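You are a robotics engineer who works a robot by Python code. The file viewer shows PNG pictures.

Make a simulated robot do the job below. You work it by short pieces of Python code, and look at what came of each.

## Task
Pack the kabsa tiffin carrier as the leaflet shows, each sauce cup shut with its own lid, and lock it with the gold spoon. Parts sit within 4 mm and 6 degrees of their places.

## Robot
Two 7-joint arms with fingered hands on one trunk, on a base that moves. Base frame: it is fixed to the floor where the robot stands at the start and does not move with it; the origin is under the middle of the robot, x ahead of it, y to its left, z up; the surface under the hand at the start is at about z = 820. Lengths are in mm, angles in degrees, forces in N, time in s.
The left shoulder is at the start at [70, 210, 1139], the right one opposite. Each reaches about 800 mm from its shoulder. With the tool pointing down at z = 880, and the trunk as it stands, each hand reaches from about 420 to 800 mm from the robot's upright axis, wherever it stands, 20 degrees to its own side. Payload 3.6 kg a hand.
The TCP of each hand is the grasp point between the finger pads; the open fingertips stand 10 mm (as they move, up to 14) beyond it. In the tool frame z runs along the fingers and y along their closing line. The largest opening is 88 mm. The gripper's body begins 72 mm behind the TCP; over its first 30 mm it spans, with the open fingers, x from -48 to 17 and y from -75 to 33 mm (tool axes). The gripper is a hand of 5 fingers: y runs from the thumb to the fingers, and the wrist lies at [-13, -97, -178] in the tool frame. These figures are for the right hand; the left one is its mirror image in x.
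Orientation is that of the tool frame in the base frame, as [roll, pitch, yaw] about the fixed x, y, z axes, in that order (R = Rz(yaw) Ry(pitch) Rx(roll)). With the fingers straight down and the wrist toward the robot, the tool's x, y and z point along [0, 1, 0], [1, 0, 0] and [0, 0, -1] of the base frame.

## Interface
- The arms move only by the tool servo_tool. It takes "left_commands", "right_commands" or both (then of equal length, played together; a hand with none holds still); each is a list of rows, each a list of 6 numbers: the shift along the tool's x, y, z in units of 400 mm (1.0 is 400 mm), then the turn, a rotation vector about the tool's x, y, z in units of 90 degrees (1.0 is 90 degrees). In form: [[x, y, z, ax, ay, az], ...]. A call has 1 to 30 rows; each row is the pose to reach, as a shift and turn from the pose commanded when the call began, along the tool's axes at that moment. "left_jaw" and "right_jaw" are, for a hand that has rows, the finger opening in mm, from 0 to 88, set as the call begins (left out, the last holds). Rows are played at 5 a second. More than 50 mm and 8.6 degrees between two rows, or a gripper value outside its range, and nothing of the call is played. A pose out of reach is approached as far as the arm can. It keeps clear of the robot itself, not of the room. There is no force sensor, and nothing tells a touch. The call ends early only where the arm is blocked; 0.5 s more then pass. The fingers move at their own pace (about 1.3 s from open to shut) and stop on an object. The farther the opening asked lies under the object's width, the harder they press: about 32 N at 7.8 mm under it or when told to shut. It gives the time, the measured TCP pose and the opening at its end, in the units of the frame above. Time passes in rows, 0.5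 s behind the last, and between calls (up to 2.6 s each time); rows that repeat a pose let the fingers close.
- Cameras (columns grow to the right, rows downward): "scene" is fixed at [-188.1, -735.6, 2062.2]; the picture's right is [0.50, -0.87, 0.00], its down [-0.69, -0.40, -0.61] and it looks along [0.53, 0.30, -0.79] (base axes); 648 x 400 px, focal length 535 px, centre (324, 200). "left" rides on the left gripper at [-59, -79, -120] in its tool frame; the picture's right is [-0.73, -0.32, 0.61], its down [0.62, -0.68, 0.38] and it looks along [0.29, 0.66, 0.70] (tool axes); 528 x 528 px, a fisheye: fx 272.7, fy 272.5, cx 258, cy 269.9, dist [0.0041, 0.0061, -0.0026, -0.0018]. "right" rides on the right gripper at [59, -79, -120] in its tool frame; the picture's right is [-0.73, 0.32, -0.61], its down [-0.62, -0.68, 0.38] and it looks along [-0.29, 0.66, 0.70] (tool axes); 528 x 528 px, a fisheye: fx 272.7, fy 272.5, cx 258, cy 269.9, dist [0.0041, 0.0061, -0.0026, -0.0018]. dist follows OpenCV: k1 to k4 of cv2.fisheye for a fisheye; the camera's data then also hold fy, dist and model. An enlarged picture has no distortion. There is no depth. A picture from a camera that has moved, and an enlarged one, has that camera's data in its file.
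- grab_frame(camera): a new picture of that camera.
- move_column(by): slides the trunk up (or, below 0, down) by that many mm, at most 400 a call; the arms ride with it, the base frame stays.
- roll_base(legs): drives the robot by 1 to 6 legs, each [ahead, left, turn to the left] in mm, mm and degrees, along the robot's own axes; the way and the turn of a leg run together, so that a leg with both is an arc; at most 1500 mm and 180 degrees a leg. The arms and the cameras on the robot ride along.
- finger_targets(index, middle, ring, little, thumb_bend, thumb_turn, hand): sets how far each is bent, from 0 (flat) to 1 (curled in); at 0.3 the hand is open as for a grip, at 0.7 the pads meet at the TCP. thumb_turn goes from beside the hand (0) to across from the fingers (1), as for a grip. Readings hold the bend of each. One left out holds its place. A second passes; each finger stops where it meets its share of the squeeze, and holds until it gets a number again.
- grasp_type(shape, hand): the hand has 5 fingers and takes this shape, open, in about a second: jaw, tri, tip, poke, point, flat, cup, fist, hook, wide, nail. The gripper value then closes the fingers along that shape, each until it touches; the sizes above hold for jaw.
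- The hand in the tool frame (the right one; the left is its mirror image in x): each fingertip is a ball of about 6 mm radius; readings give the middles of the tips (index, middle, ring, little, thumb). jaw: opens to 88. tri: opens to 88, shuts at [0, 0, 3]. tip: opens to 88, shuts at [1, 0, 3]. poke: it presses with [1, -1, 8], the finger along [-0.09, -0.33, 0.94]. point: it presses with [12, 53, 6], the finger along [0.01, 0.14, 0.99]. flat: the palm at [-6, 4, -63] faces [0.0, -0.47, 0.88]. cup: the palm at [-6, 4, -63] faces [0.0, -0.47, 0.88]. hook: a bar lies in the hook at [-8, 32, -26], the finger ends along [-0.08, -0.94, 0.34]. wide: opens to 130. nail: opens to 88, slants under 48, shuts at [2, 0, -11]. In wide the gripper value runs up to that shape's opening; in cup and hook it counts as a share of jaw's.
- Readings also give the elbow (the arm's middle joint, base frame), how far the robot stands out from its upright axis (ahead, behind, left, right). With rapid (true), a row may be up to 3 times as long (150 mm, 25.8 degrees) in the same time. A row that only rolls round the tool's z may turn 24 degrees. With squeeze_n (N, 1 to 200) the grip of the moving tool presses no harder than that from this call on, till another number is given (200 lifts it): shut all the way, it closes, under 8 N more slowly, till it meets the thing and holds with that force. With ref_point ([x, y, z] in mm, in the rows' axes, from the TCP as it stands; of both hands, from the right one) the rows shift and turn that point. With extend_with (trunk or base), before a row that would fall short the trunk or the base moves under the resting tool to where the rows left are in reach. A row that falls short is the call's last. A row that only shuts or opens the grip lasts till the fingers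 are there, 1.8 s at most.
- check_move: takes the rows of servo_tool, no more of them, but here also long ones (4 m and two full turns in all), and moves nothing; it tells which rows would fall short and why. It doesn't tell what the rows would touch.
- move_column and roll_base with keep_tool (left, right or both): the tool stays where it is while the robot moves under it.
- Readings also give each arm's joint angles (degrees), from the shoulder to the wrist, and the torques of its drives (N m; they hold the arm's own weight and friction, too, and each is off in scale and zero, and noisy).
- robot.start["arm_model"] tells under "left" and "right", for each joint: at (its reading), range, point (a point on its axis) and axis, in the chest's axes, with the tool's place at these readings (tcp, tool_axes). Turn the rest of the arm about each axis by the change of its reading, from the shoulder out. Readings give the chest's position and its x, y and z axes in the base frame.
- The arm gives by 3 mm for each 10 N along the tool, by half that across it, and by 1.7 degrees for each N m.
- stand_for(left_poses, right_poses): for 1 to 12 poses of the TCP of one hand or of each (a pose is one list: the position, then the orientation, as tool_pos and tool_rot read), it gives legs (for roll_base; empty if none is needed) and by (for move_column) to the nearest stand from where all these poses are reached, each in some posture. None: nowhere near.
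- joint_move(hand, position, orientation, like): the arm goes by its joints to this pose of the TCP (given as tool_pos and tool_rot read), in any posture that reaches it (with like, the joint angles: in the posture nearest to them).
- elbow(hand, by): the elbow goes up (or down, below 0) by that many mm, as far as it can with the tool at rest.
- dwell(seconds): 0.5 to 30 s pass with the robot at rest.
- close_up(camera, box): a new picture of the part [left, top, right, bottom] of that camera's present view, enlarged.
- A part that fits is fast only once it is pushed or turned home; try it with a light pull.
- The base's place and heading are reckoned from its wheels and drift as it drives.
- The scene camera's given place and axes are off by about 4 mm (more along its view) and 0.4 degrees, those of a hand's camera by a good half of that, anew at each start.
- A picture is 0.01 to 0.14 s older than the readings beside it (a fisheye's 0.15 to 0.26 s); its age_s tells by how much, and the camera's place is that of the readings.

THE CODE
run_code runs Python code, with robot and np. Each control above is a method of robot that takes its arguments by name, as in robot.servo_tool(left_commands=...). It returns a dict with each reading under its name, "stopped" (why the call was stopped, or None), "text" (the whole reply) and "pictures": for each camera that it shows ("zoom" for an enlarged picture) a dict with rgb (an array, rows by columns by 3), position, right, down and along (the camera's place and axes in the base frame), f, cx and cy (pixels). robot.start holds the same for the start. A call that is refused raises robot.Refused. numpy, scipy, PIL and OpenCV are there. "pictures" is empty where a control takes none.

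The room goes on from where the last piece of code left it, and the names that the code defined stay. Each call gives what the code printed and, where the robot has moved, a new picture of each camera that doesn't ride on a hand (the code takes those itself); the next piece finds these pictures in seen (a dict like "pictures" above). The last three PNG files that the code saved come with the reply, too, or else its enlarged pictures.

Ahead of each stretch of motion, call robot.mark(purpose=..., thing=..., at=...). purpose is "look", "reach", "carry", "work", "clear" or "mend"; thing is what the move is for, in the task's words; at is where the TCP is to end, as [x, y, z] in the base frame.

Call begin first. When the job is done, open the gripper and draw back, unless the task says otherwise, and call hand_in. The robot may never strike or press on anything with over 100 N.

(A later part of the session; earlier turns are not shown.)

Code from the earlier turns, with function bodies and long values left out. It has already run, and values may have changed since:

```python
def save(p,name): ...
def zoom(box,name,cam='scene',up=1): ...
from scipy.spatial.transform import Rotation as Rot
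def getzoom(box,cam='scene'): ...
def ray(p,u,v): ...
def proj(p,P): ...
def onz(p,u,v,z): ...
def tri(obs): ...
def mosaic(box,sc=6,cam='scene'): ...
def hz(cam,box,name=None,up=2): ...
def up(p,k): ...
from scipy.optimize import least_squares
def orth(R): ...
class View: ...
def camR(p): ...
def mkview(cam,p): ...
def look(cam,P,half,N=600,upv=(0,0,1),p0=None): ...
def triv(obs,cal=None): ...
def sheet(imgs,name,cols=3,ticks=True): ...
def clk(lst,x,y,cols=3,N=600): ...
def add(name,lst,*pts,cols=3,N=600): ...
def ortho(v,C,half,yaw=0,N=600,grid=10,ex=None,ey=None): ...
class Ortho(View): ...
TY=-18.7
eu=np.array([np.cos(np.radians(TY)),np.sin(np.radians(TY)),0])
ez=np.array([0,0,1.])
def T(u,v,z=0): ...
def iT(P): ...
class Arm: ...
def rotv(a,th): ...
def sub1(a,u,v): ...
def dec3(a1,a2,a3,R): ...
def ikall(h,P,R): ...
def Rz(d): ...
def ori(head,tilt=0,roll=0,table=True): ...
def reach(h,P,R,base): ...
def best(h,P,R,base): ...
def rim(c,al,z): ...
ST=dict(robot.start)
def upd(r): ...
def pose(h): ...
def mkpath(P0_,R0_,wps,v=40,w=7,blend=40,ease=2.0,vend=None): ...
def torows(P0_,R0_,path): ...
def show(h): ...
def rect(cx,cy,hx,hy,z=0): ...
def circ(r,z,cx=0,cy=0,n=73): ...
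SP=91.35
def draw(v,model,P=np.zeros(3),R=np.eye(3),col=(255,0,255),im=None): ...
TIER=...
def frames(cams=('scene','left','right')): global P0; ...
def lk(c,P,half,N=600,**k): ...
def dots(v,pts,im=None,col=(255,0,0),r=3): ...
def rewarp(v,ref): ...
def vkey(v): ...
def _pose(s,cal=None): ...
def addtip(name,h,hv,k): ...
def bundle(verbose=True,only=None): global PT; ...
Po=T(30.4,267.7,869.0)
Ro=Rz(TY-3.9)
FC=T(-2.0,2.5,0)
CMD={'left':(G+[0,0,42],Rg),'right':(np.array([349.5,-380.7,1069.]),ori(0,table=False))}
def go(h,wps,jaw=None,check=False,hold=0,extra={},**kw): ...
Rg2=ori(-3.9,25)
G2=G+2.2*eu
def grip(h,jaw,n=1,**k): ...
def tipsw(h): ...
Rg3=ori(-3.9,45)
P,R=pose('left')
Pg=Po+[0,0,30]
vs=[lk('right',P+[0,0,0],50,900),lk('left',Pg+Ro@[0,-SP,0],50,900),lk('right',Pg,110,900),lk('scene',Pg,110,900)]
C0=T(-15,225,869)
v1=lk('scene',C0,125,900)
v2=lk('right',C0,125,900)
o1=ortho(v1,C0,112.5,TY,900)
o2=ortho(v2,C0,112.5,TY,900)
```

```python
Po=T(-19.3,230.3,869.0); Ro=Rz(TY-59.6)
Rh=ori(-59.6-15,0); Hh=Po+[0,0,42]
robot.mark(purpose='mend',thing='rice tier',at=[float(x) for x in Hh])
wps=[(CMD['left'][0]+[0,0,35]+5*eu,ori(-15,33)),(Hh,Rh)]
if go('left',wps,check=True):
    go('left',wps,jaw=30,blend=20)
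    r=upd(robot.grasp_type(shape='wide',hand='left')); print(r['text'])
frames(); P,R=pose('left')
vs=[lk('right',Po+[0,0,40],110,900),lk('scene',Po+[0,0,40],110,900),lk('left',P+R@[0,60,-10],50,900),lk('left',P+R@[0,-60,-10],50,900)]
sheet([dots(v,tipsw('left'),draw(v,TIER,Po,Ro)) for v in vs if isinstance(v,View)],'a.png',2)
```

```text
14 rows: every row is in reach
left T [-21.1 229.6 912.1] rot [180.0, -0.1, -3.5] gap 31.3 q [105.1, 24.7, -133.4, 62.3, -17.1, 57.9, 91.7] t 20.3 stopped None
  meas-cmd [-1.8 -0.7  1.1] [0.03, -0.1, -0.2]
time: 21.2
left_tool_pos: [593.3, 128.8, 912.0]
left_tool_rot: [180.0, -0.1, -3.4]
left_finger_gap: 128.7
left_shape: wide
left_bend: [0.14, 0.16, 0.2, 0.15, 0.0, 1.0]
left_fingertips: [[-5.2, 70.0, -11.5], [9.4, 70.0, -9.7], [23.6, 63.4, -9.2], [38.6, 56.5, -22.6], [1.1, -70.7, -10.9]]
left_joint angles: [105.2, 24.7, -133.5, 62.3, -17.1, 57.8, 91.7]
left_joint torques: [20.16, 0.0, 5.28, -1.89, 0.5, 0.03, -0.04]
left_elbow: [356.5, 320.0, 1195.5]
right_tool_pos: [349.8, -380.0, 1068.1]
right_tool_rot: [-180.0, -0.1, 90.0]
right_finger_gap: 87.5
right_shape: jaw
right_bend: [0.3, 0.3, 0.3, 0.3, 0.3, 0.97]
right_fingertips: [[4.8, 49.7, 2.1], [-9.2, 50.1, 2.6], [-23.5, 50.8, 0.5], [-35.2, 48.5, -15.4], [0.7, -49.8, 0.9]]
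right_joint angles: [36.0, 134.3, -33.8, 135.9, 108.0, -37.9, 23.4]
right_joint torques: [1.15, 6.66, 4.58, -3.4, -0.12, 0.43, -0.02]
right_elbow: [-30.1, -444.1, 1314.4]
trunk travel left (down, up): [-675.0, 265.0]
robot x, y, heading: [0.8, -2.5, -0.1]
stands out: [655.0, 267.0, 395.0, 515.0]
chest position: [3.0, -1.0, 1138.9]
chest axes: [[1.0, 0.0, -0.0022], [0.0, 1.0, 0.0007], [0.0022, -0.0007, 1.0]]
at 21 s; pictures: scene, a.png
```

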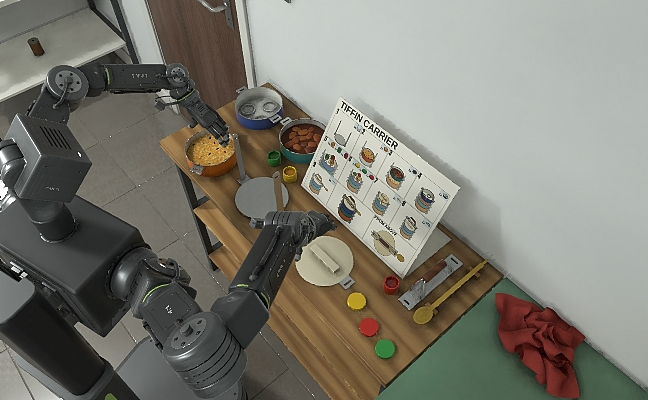

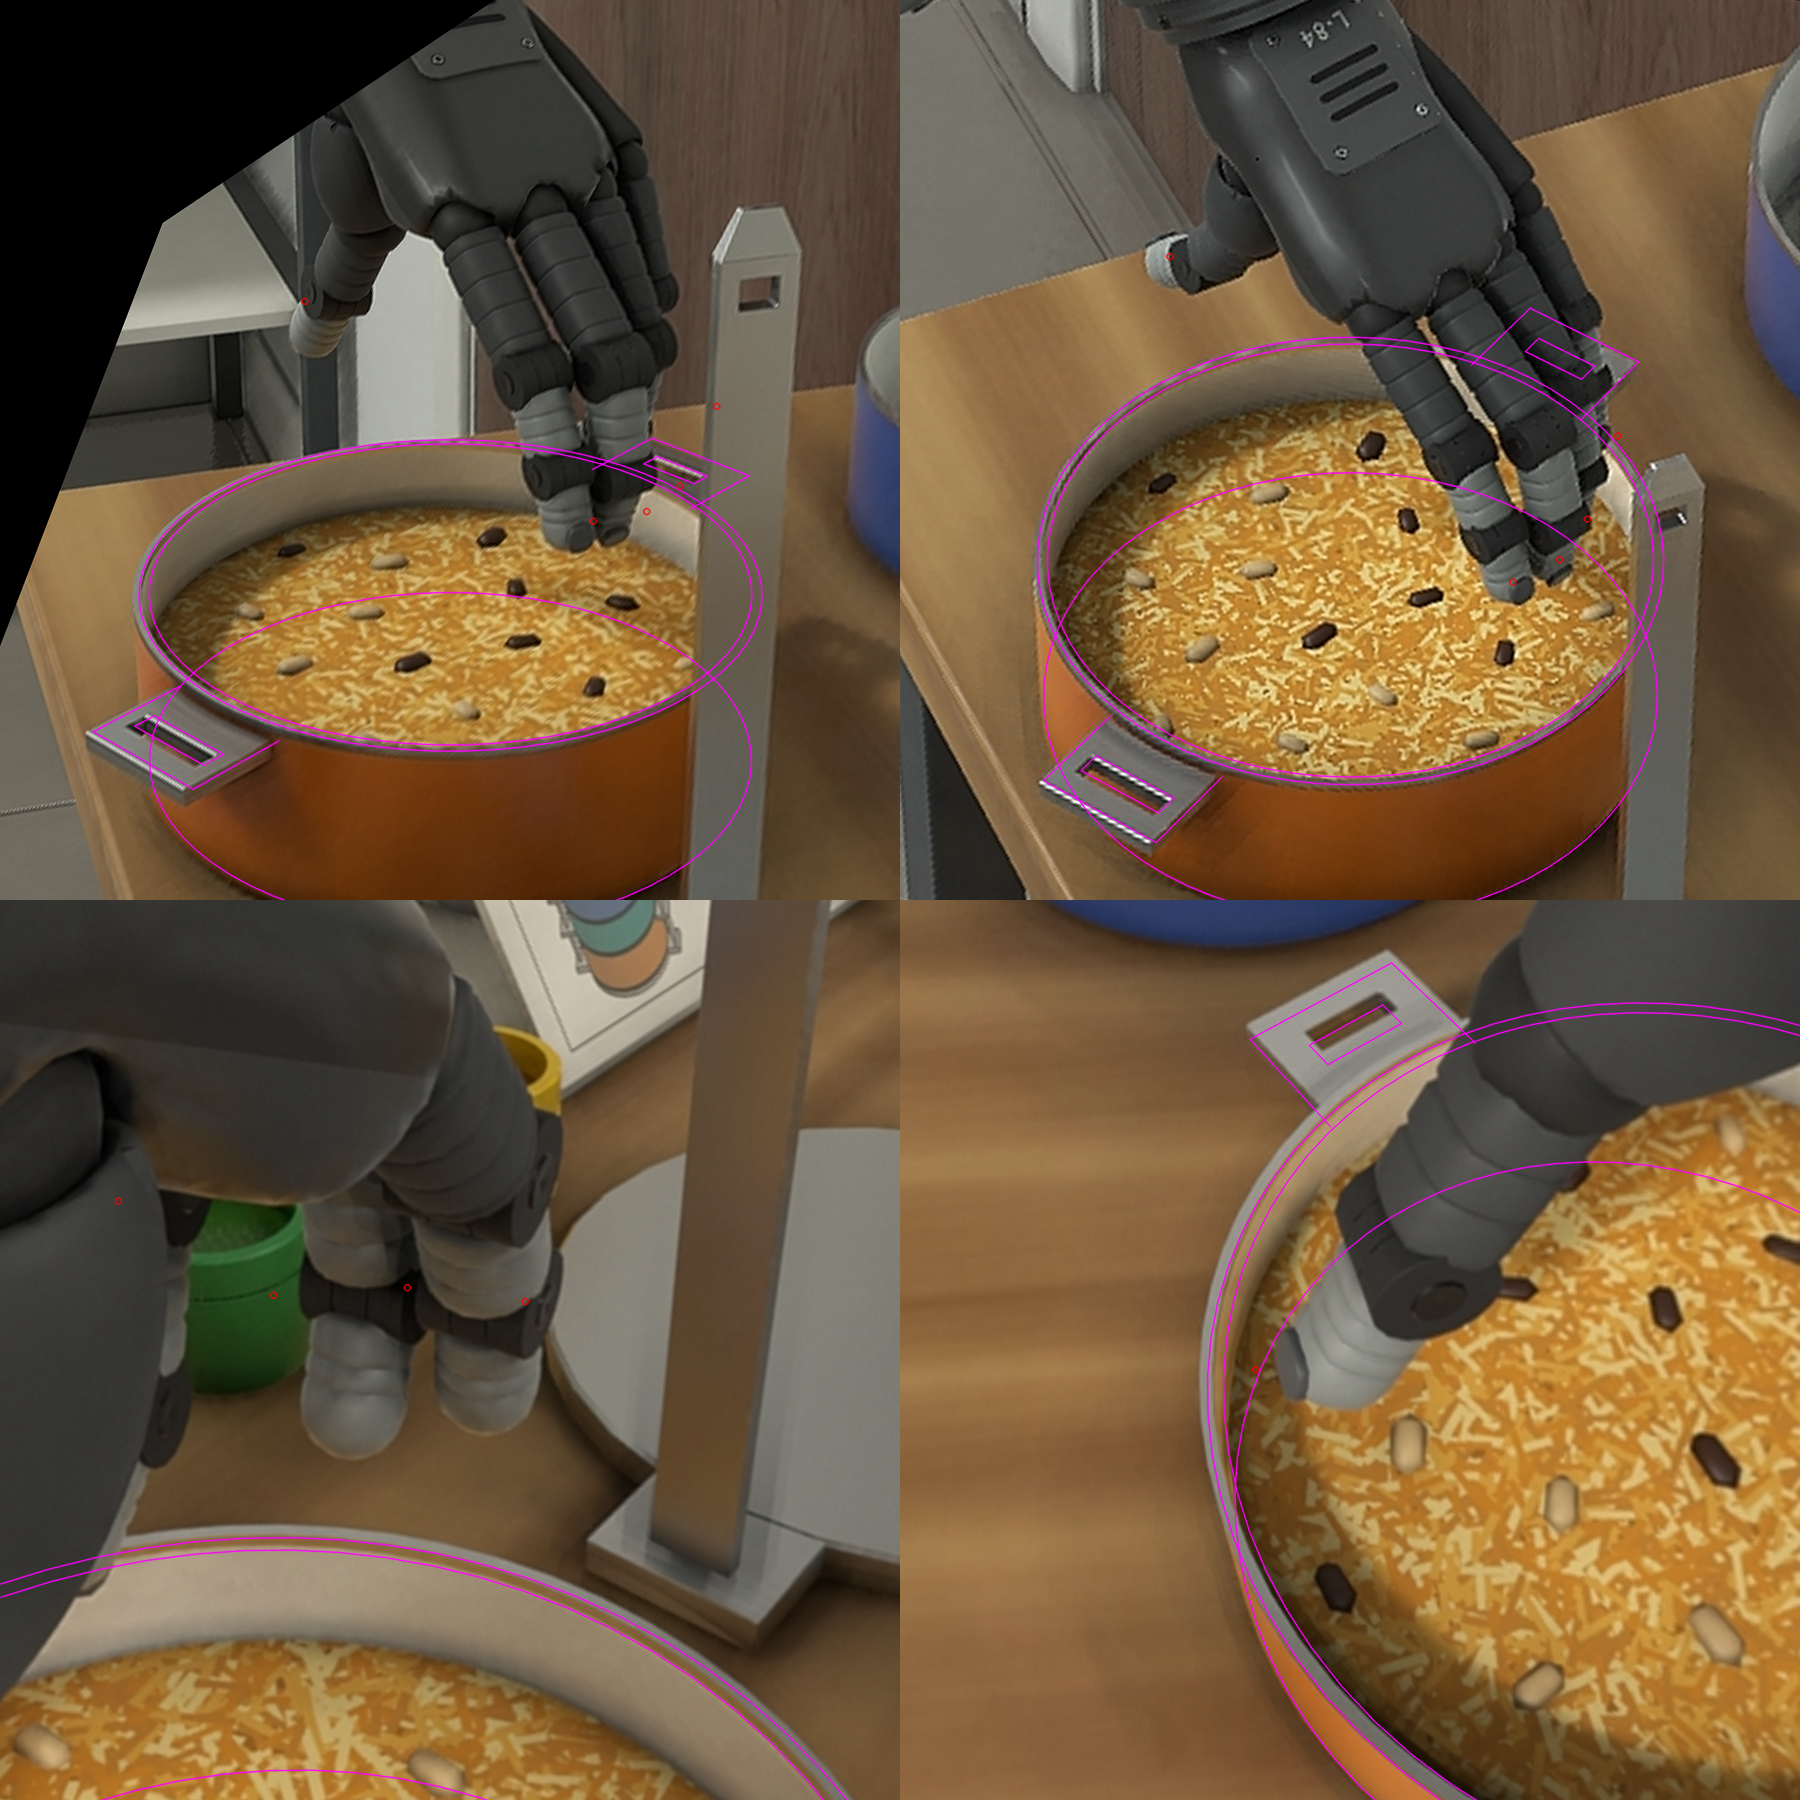

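```python
CMD['left']=(CMD['left'][0]-2.0*eu+0.4*ez,CMD['left'][1])
Gi=Po-3*Rh[:,0]; Gi[2]=858
robot.mark(purpose='reach',thing='rice tier',at=[float(x) for x in Gi])
go('left',[(Gi+[0,0,30],Rh),(Gi,Rh)],jaw=117,v=12,ease=1.5); print(ST['left_fingertips'],ST['left_bend'],ST['left_joint torques'])
frames(); P,R=pose('left'); tw=tipsw('left'); print(iT(tw),np.linalg.norm((tw-Po)[:,:2],axis=1))
vs=[lk('right',Po+[0,0,10],110,900),lk('scene',Po+[0,0,10],110,900),lk('left',P+R@[0,60,-10],50,900),lk('left',P+R@[0,-60,-10],50,900)]
sheet([dots(v,tipsw('left'),draw(v,TIER,Po,Ro)) for v in vs if isinstance(v,View)],'a.png',2)
```

```text
left T [-23.  229.4 857.6] rot [180.0, -0.1, -3.4] gap 117.4 q [95.5, 26.0, -125.5, 59.6, -25.7, 56.0, 92.2] t 23.0 stopped None
  meas-cmd [-0.8 -0.1 -0.4] [0.03, -0.1, -0.1]
[[-5.1, 63.8, -7.1], [10.0, 63.6, -5.8], [22.8, 64.8, -9.4], [36.8, 61.0, -26.9], [0.2, -65.3, -6.9]] [0.19, 0.2, 0.18, 0.07, 0.0, 1.0] [19.23, -0.3, 6.19, -1.54, 0.41, -0.17, -0.06]
[[-11.1 166.6 864.7]
 [  3.4 170.7 863.4]
 [ 16.1 173.  867. ]
 [ 28.6 180.3 884.6]
 [-40.  292.5 864.5]] [64.3 63.8 67.4 69.2 65.5]
at 23 s; pictures: scene, a.png
```

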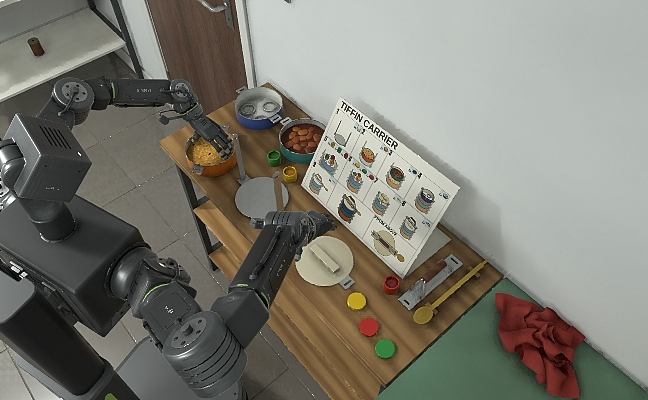

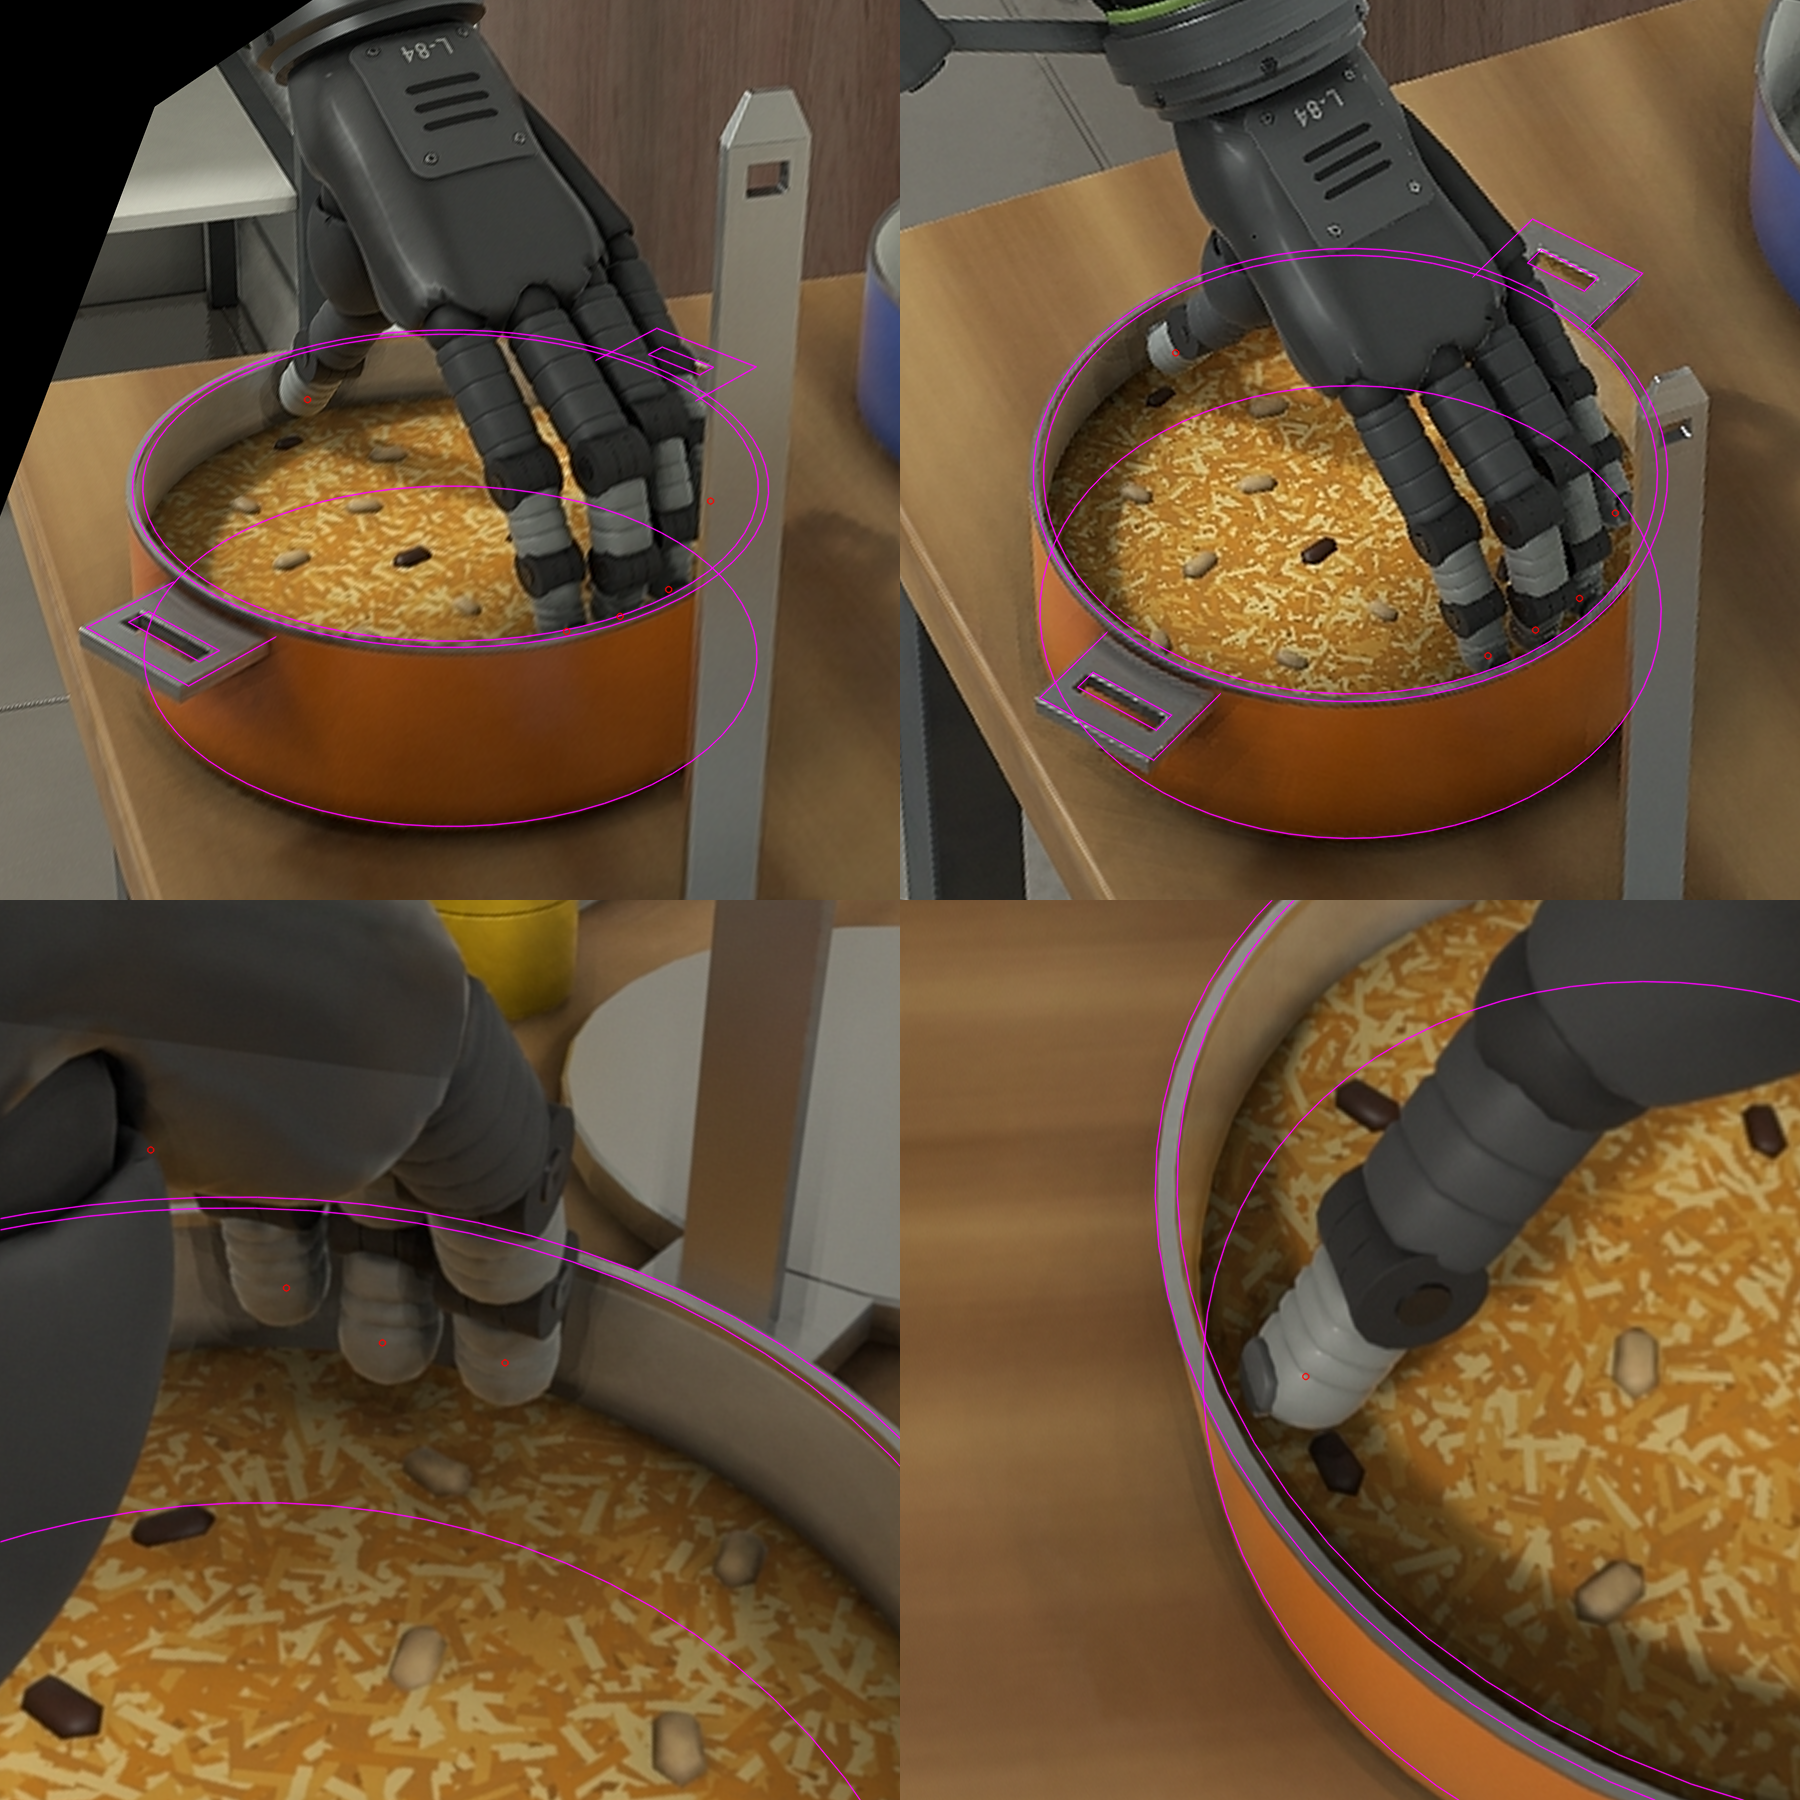

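```python
Gi[2]=853
go('left',[(Gi,Rh)],jaw=130,v=3,ease=1); print(ST['left_fingertips'],ST['left_bend'],ST['left_joint torques'])
r=upd(robot.finger_targets(index=0.05,middle=0.05,ring=0.08,hand='left')); show('left'); print(ST['left_fingertips'],ST['left_bend'],ST['left_joint torques'])
frames(); P,R=pose('left'); tw=tipsw('left'); print(iT(tw),np.linalg.norm((tw-Po)[:,:2],axis=1))
vs=[lk('right',Po+[0,0,10],110,900),lk('scene',Po+[0,0,10],110,900),lk('left',P+R@[0,60,-10],50,900),lk('left',P+R@[0,-60,-10],50,900)]
sheet([dots(v,tipsw('left'),draw(v,TIER,Po,Ro)) for v in vs if isinstance(v,View)],'a.png',2)
```

```text
left T [-22.8 230.6 856.6] rot [179.9, -0.2, -3.2] gap 129.5 q [94.9, 25.9, -125.3, 59.1, -25.6, 55.8, 91.8] t 24.1 stopped None
  meas-cmd [-0.6  1.1  3.6] [-0.04, -0.22, 0.1]
[[-5.1, 69.0, -12.3], [9.2, 68.7, -10.3], [22.2, 67.5, -11.6], [37.7, 65.6, -32.0], [0.0, -65.8, -9.6]] [0.14, 0.17, 0.16, 0.0, 0.04, 1.0] [16.01, -2.01, 4.82, -1.41, 0.11, -0.27, -0.15]
left T [-23.5 229.9 853.3] rot [-179.4, 0.0, -3.3] gap 118.4 q [95.1, 25.7, -125.7, 59.3, -26.0, 55.6, 92.2] t 25.6 stopped None
[[-1.8, 76.1, -17.2], [8.9, 78.0, -10.0], [19.3, 74.9, -16.4], [37.7, 65.6, -32.0], [0.4, -56.6, -5.7]] [0.06, 0.1, 0.08, 0.0, 0.07, 1.0] [19.86, -1.39, 6.18, -1.74, 0.78, -0.3, -0.09]
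[[ -5.  155.9 869.7]
 [  5.8 157.  862.5]
 [ 15.  162.6 868.9]
 [ 30.3 176.3 884.6]
 [-38.2 284.5 859.6]] [75.8 77.5 75.9 73.3 57.4]
at 26 s; pictures: scene, a.png
```

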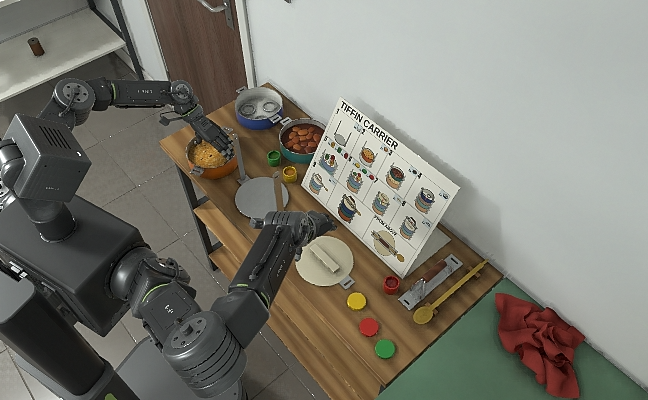

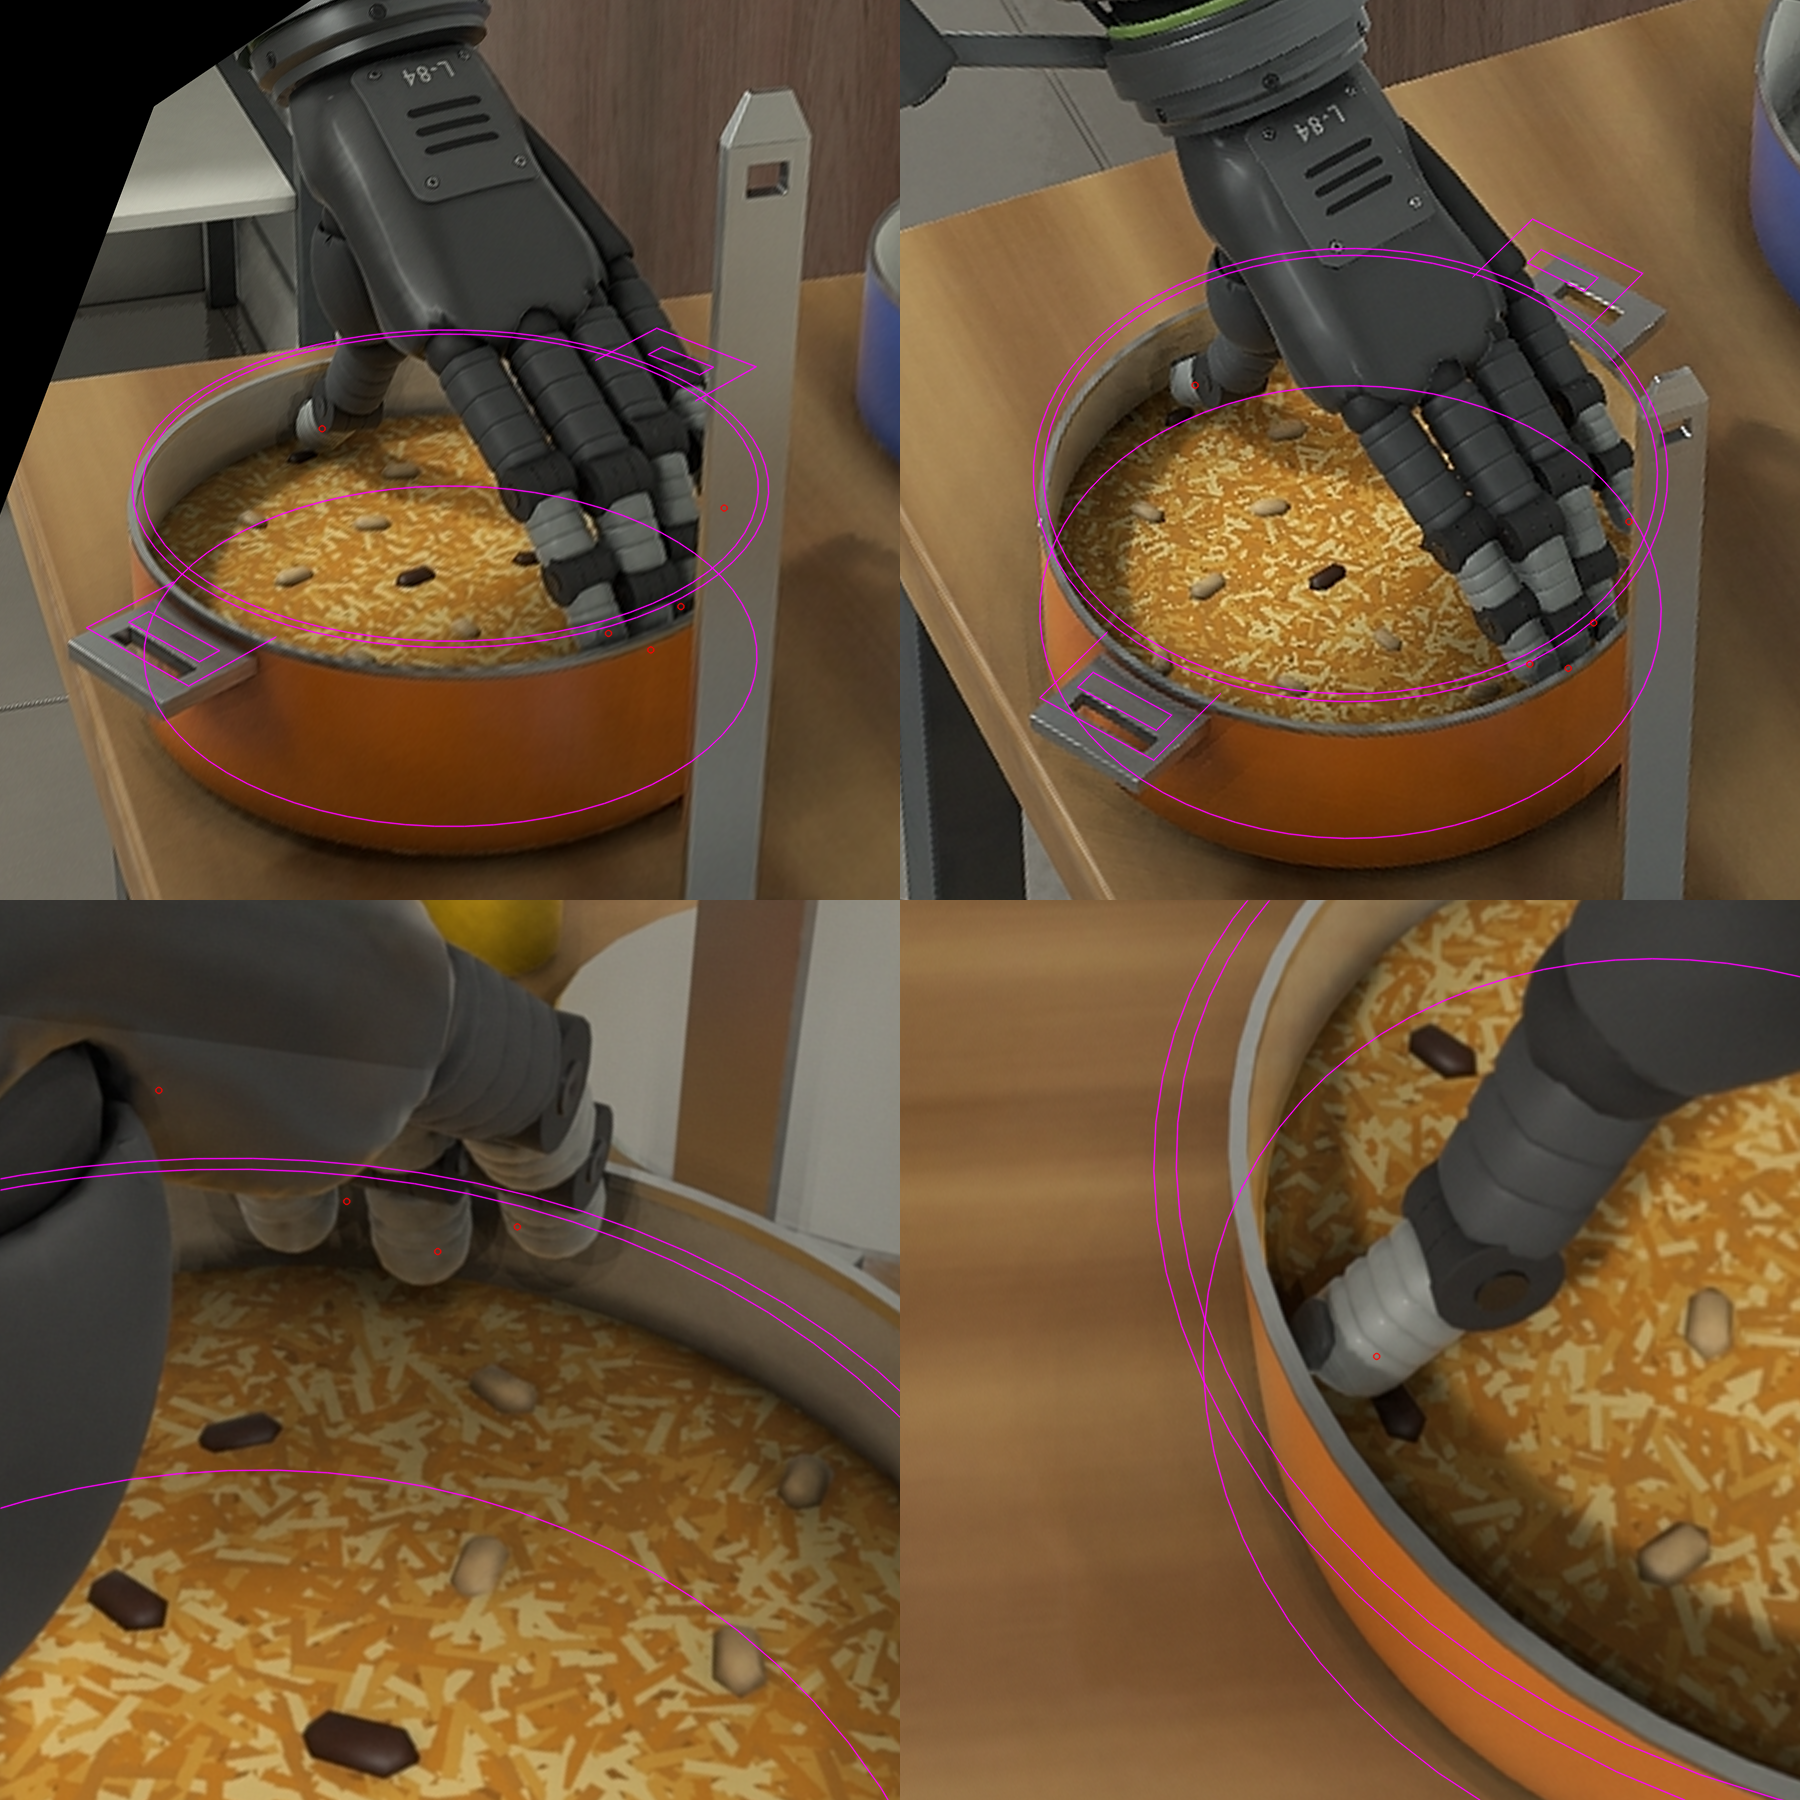

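```python
print(ST['left_fingertips'])
robot.mark(purpose='carry',thing='rice tier',at=[float(x) for x in FC+[0,0,860]])
go('left',[(Gi+[0,0,12],Rh)],v=5,ease=1); print(ST['left_fingertips'],ST['left_bend'],ST['left_joint torques'])
frames(); P,R=pose('left'); tw=tipsw('left')
Pg=Po+9*Rh[:,1]+[0,0,13]
vs=[lk('right',Pg,110,900),lk('scene',Pg,110,900),lk('left',P+R@[0,60,-10],50,900),lk('left',P+R@[0,-60,-10],50,900)]
sheet([dots(v,tipsw('left'),draw(v,TIER,Pg,Ro)) for v in vs if isinstance(v,View)],'a.png',2)
```

```text
[[-1.8, 76.1, -17.2], [8.9, 78.0, -10.0], [19.3, 74.9, -16.4], [37.7, 65.6, -32.0], [0.4, -56.6, -5.7]]
left T [-22.8 229.2 863.7] rot [-179.9, 0.0, -3.3] gap 117.0 q [96.3, 26.2, -125.5, 60.3, -25.9, 56.2, 92.8] t 26.9 stopped None
  meas-cmd [-0.6 -0.3 -1.3] [0.1, 0.03, 0.0]
[[-8.1, 76.2, -16.6], [9.4, 81.1, -11.7], [25.2, 73.4, -14.5], [37.7, 65.6, -32.0], [0.7, -53.2, -4.0]] [0.05, 0.08, 0.09, 0.0, 0.11, 1.0] [24.11, 0.56, 7.87, -2.23, 0.89, 0.04, 0.04]
at 27 s; pictures: scene, a.png
```

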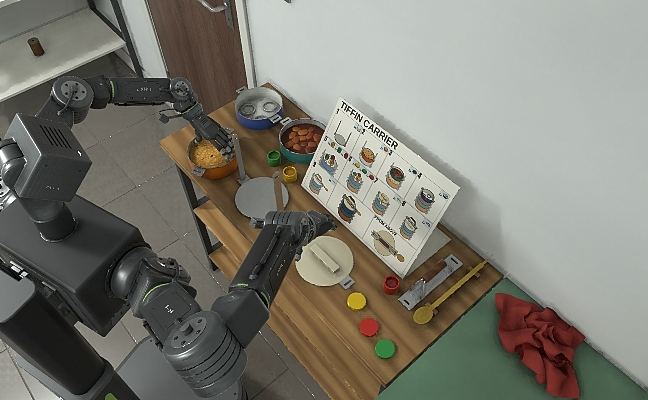

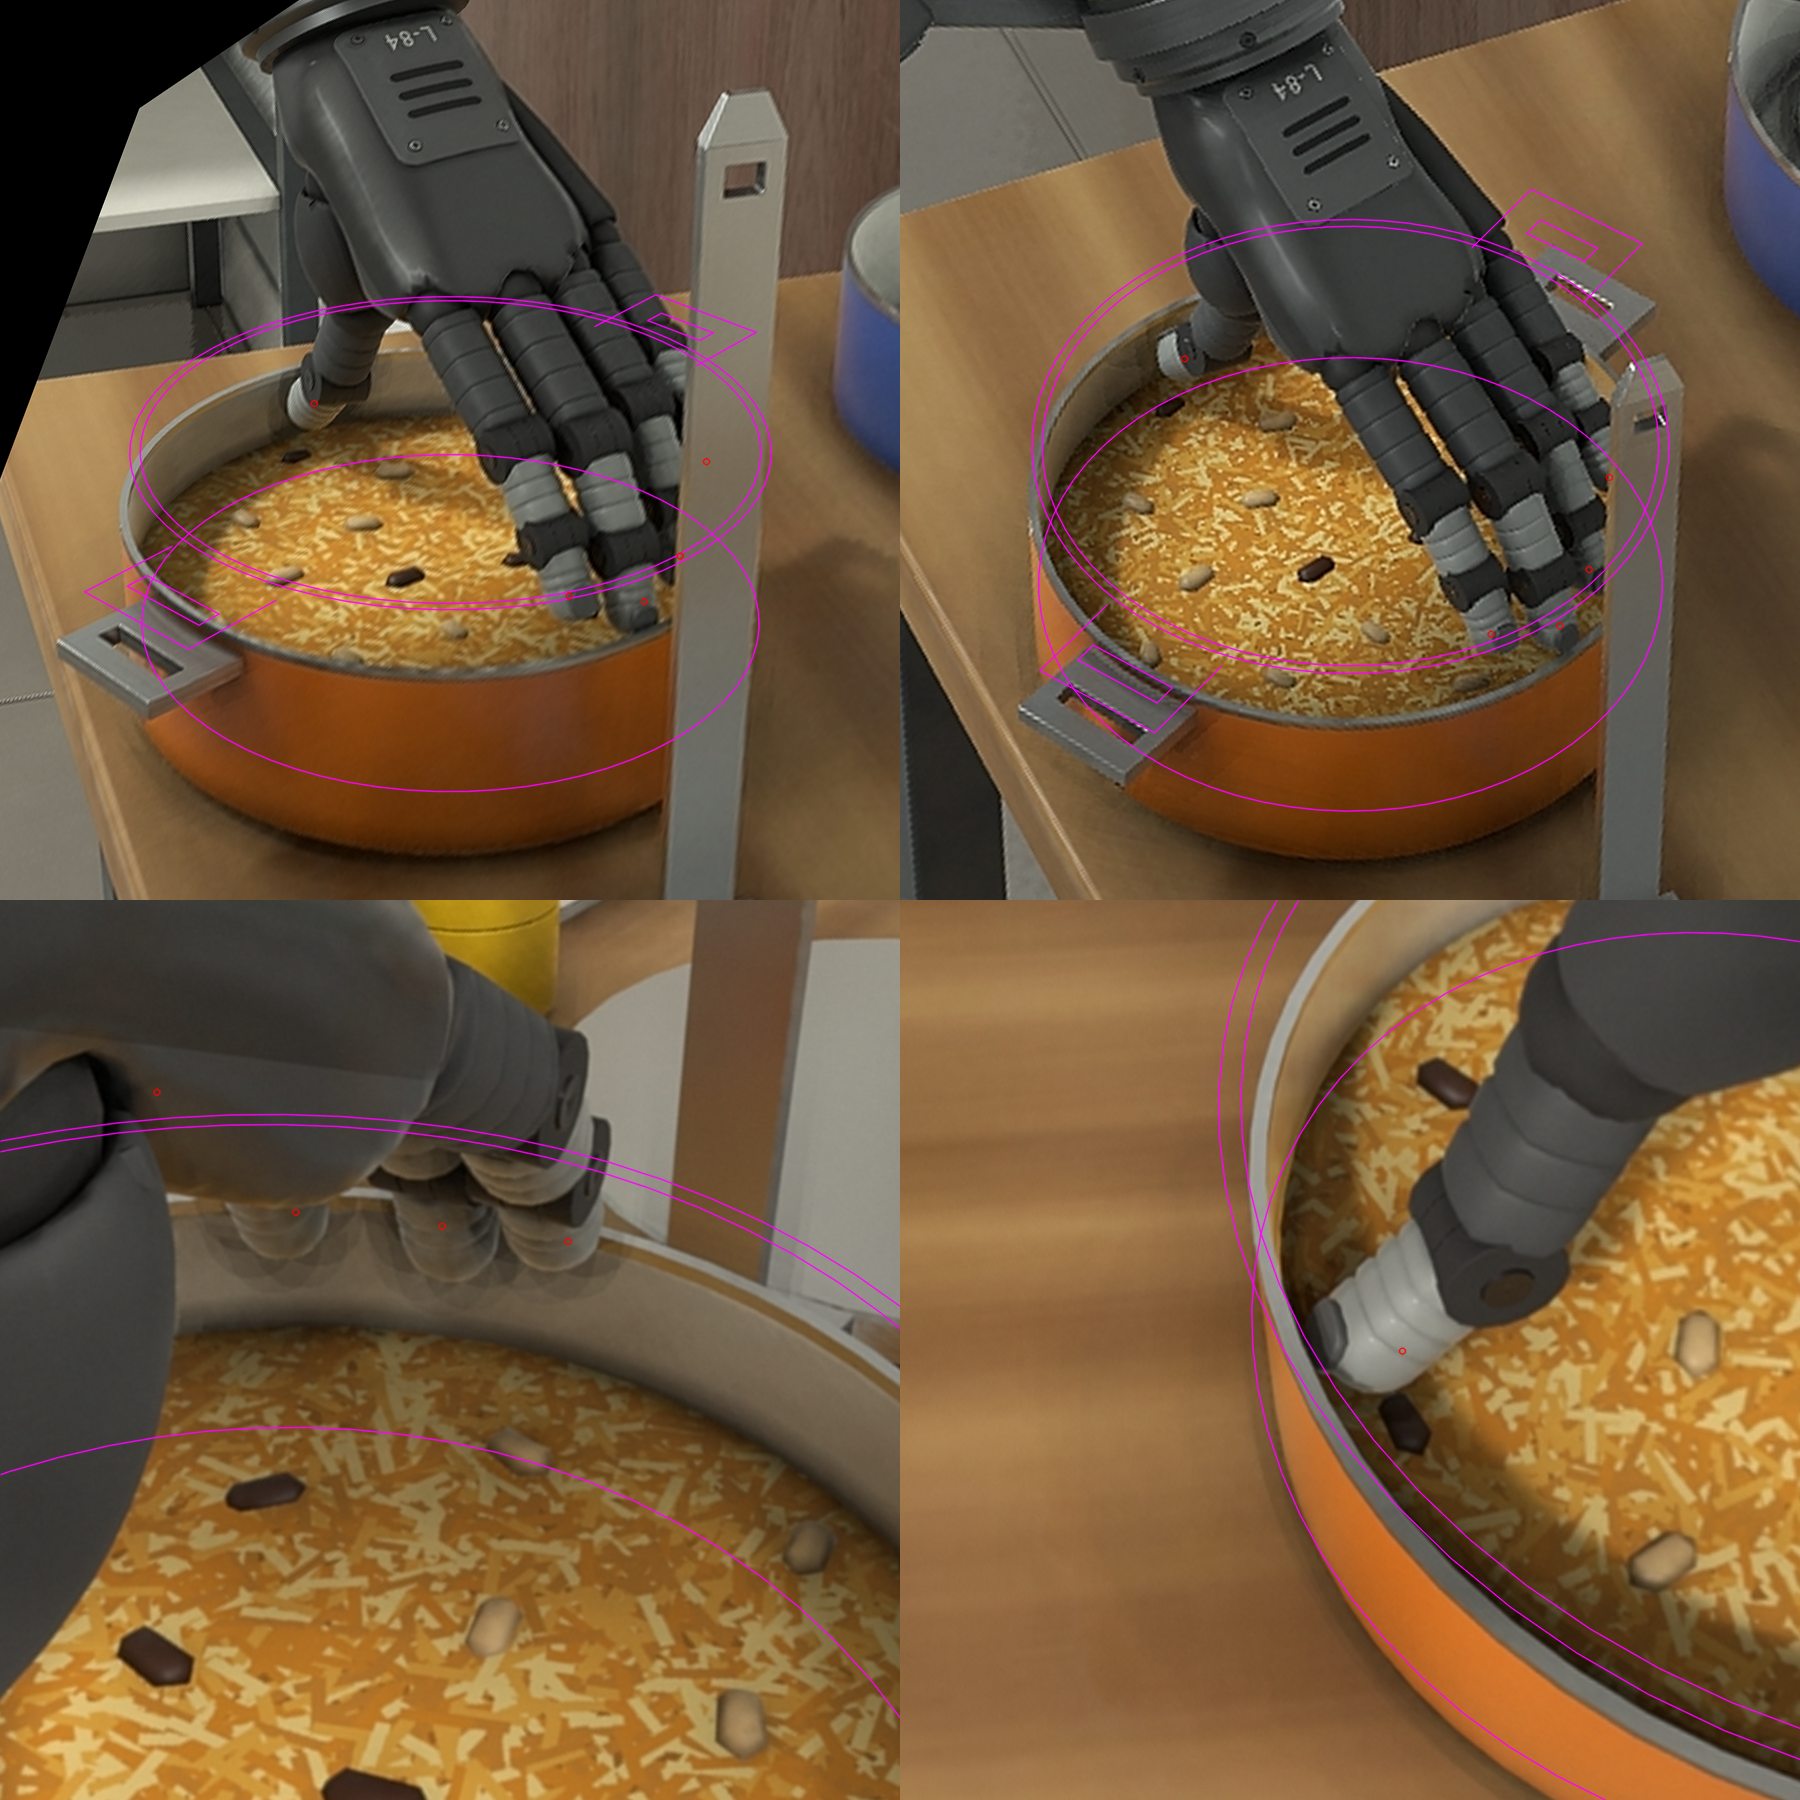

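```python
EW,EL=16.9,102.45
MP=dict(nf=(EW,EL,0),nn=(-EW,EL,0),wf=(EW,-EL,0),wn=(-EW,-EL,0))
def fitpose(obs,P,R,level=False,z=None,verbose=True):
    "obs: [(model point,(view,u,v))]"
    def un(x):
        p=P+x[:3]; w=x[3:].copy()
        if level: w[:2]=0
        if z is not None: p[2]=z
        return p,Rot.from_rotvec(np.radians(w)).as_matrix()@R
    def res(x):
        p,r=un(x); out=[]
        for m,(v,u,w) in obs:
            X=p+r@np.array(MP[m] if isinstance(m,str) else m,float)
            out+=list((v.proj(X).ravel()-[u,w])*(v.s if isinstance(v,Ortho) else np.linalg.norm(X-v.pos0)/v.f))
        return np.r_[out,x*0.003]
    s=least_squares(res,np.zeros(6)); p,r=un(s.x)
    if verbose: print('pose',iT(p),'roll,pitch,yaw',np.round(Rot.from_matrix(Rz(-TY)@r).as_euler('xyz',degrees=True),2).tolist(),'res',np.round(s.fun[:-6],1).tolist())
    return p,r
frames()
C0=Pg.copy(); C0[2]=869
v1=lk('scene',C0,125,900); o1=ortho(v1,C0,112.5,TY,900); v2=lk('right',C0,125,900)
sheet([o1,v2],'a.png',2); print(iT(C0))
print(robot.grab_frame(camera='left')['text'])
```

```text
[-16.9 221.6 869. ]
taken
at 27 s; pictures: a.png
```

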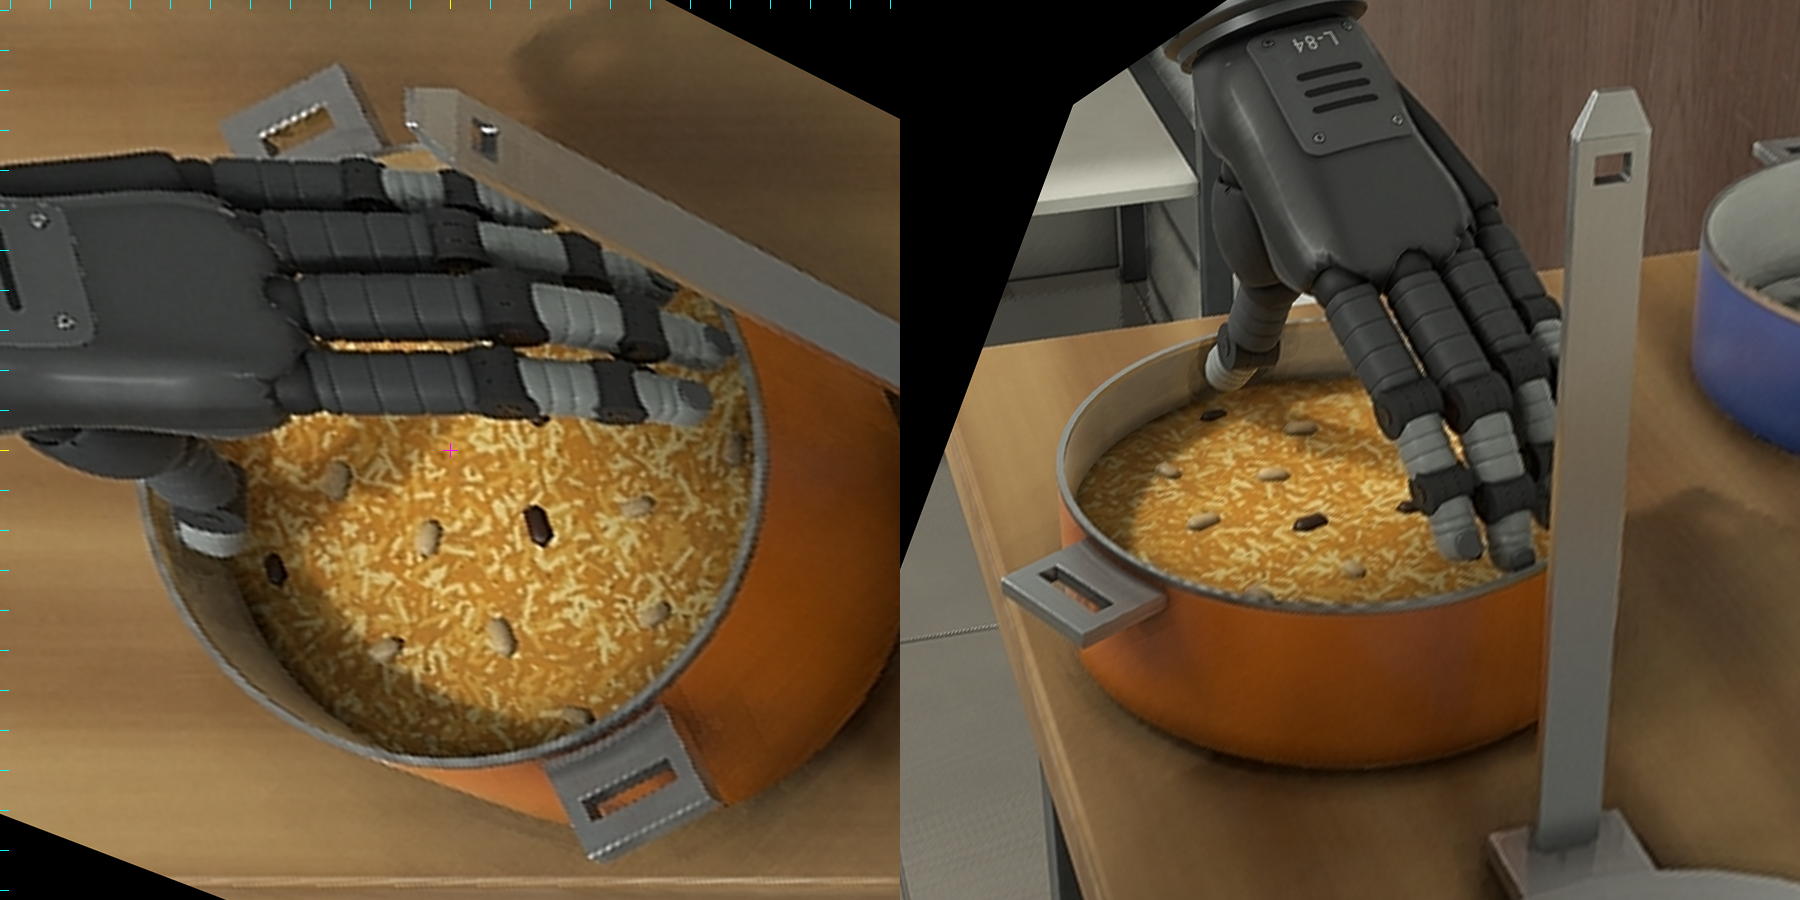

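```python
Po=T(-19.1,218.0,869.0); Ro=Rz(TY-63.1)
Gi=Po-3.5*Rh[:,0]; Gi[2]=856
robot.mark(purpose='mend',thing='rice tier',at=[float(x) for x in Gi])
go('left',[(Gi+[0,0,9],Rh),(Gi,Rh)],jaw=117,v=4,ease=1,blend=3); print(ST['left_shape'],ST['left_fingertips'],ST['left_bend'],ST['left_joint torques'])
tw=tipsw('left'); print(iT(tw),np.linalg.norm((tw-Po)[:,:2],axis=1))
if ST['left_shape']=='wide' and ST['left_finger_gap']>110:
    grip('left',130,n=2); print(ST['left_bend'],ST['left_joint torques'])
frames(); P,R=pose('left'); tw=tipsw('left'); print(iT(tw),np.linalg.norm((tw-Po)[:,:2],axis=1))
vs=[lk('right',Po+[0,0,10],110,900),lk('scene',Po+[0,0,10],110,900),lk('left',P+R@[0,60,-10],50,900),lk('left',P+R@[0,-60,-10],50,900)]
sheet([dots(v,tipsw('left'),draw(v,TIER,Po,Ro)) for v in vs if isinstance(v,View)],'a.png',2)
```

```text
left T [-22.  219.4 858. ] rot [-180.0, -0.1, -3.4] gap 117.8 q [95.7, 25.5, -125.4, 61.1, -26.1, 54.5, 93.4] t 28.6 stopped None
  meas-cmd [0.5 2.4 2. ] [0.03, -0.1, -0.1]
wide [[-5.0, 63.3, -6.7], [8.9, 64.5, -6.5], [23.6, 62.7, -8.7], [37.1, 60.8, -26.7], [0.2, -64.0, -6.5]] [0.2, 0.2, 0.19, 0.08, 0.0, 1.0] [19.06, -1.11, 6.17, -1.34, 0.55, -0.34, -0.04]
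[[-10.1 157.  864.7]
 [  3.6 159.6 864.5]
 [ 17.3 165.2 866.7]
 [ 29.8 170.6 884.8]
 [-38.7 281.2 864.5]] [61.6 62.7 64.1 68.1 66.2]
left T [-21.9 218.3 855. ] rot [-179.9, 0.0, -3.4] gap 128.8 q [95.5, 25.3, -125.4, 61.0, -26.2, 54.4, 93.5] t 30.0 stopped None
[[-5.0, 69.4, -11.6], [9.6, 69.1, -11.2], [23.6, 69.2, -12.6], [38.5, 65.1, -30.8], [0.9, -63.9, -7.8]]
[0.13, 0.16, 0.14, 0.0, 0.07, 1.0] [21.7, 0.65, 7.01, -1.28, 0.76, 0.01, -0.03]
[[ -8.4 150.  866.5]
 [  5.6 154.2 866.1]
 [ 19.1 157.7 867.5]
 [ 32.4 165.6 885.7]
 [-37.9 280.1 862.9]] [68.8 68.4 71.3 73.5 64.9]
at 30 s; pictures: scene, a.png
```

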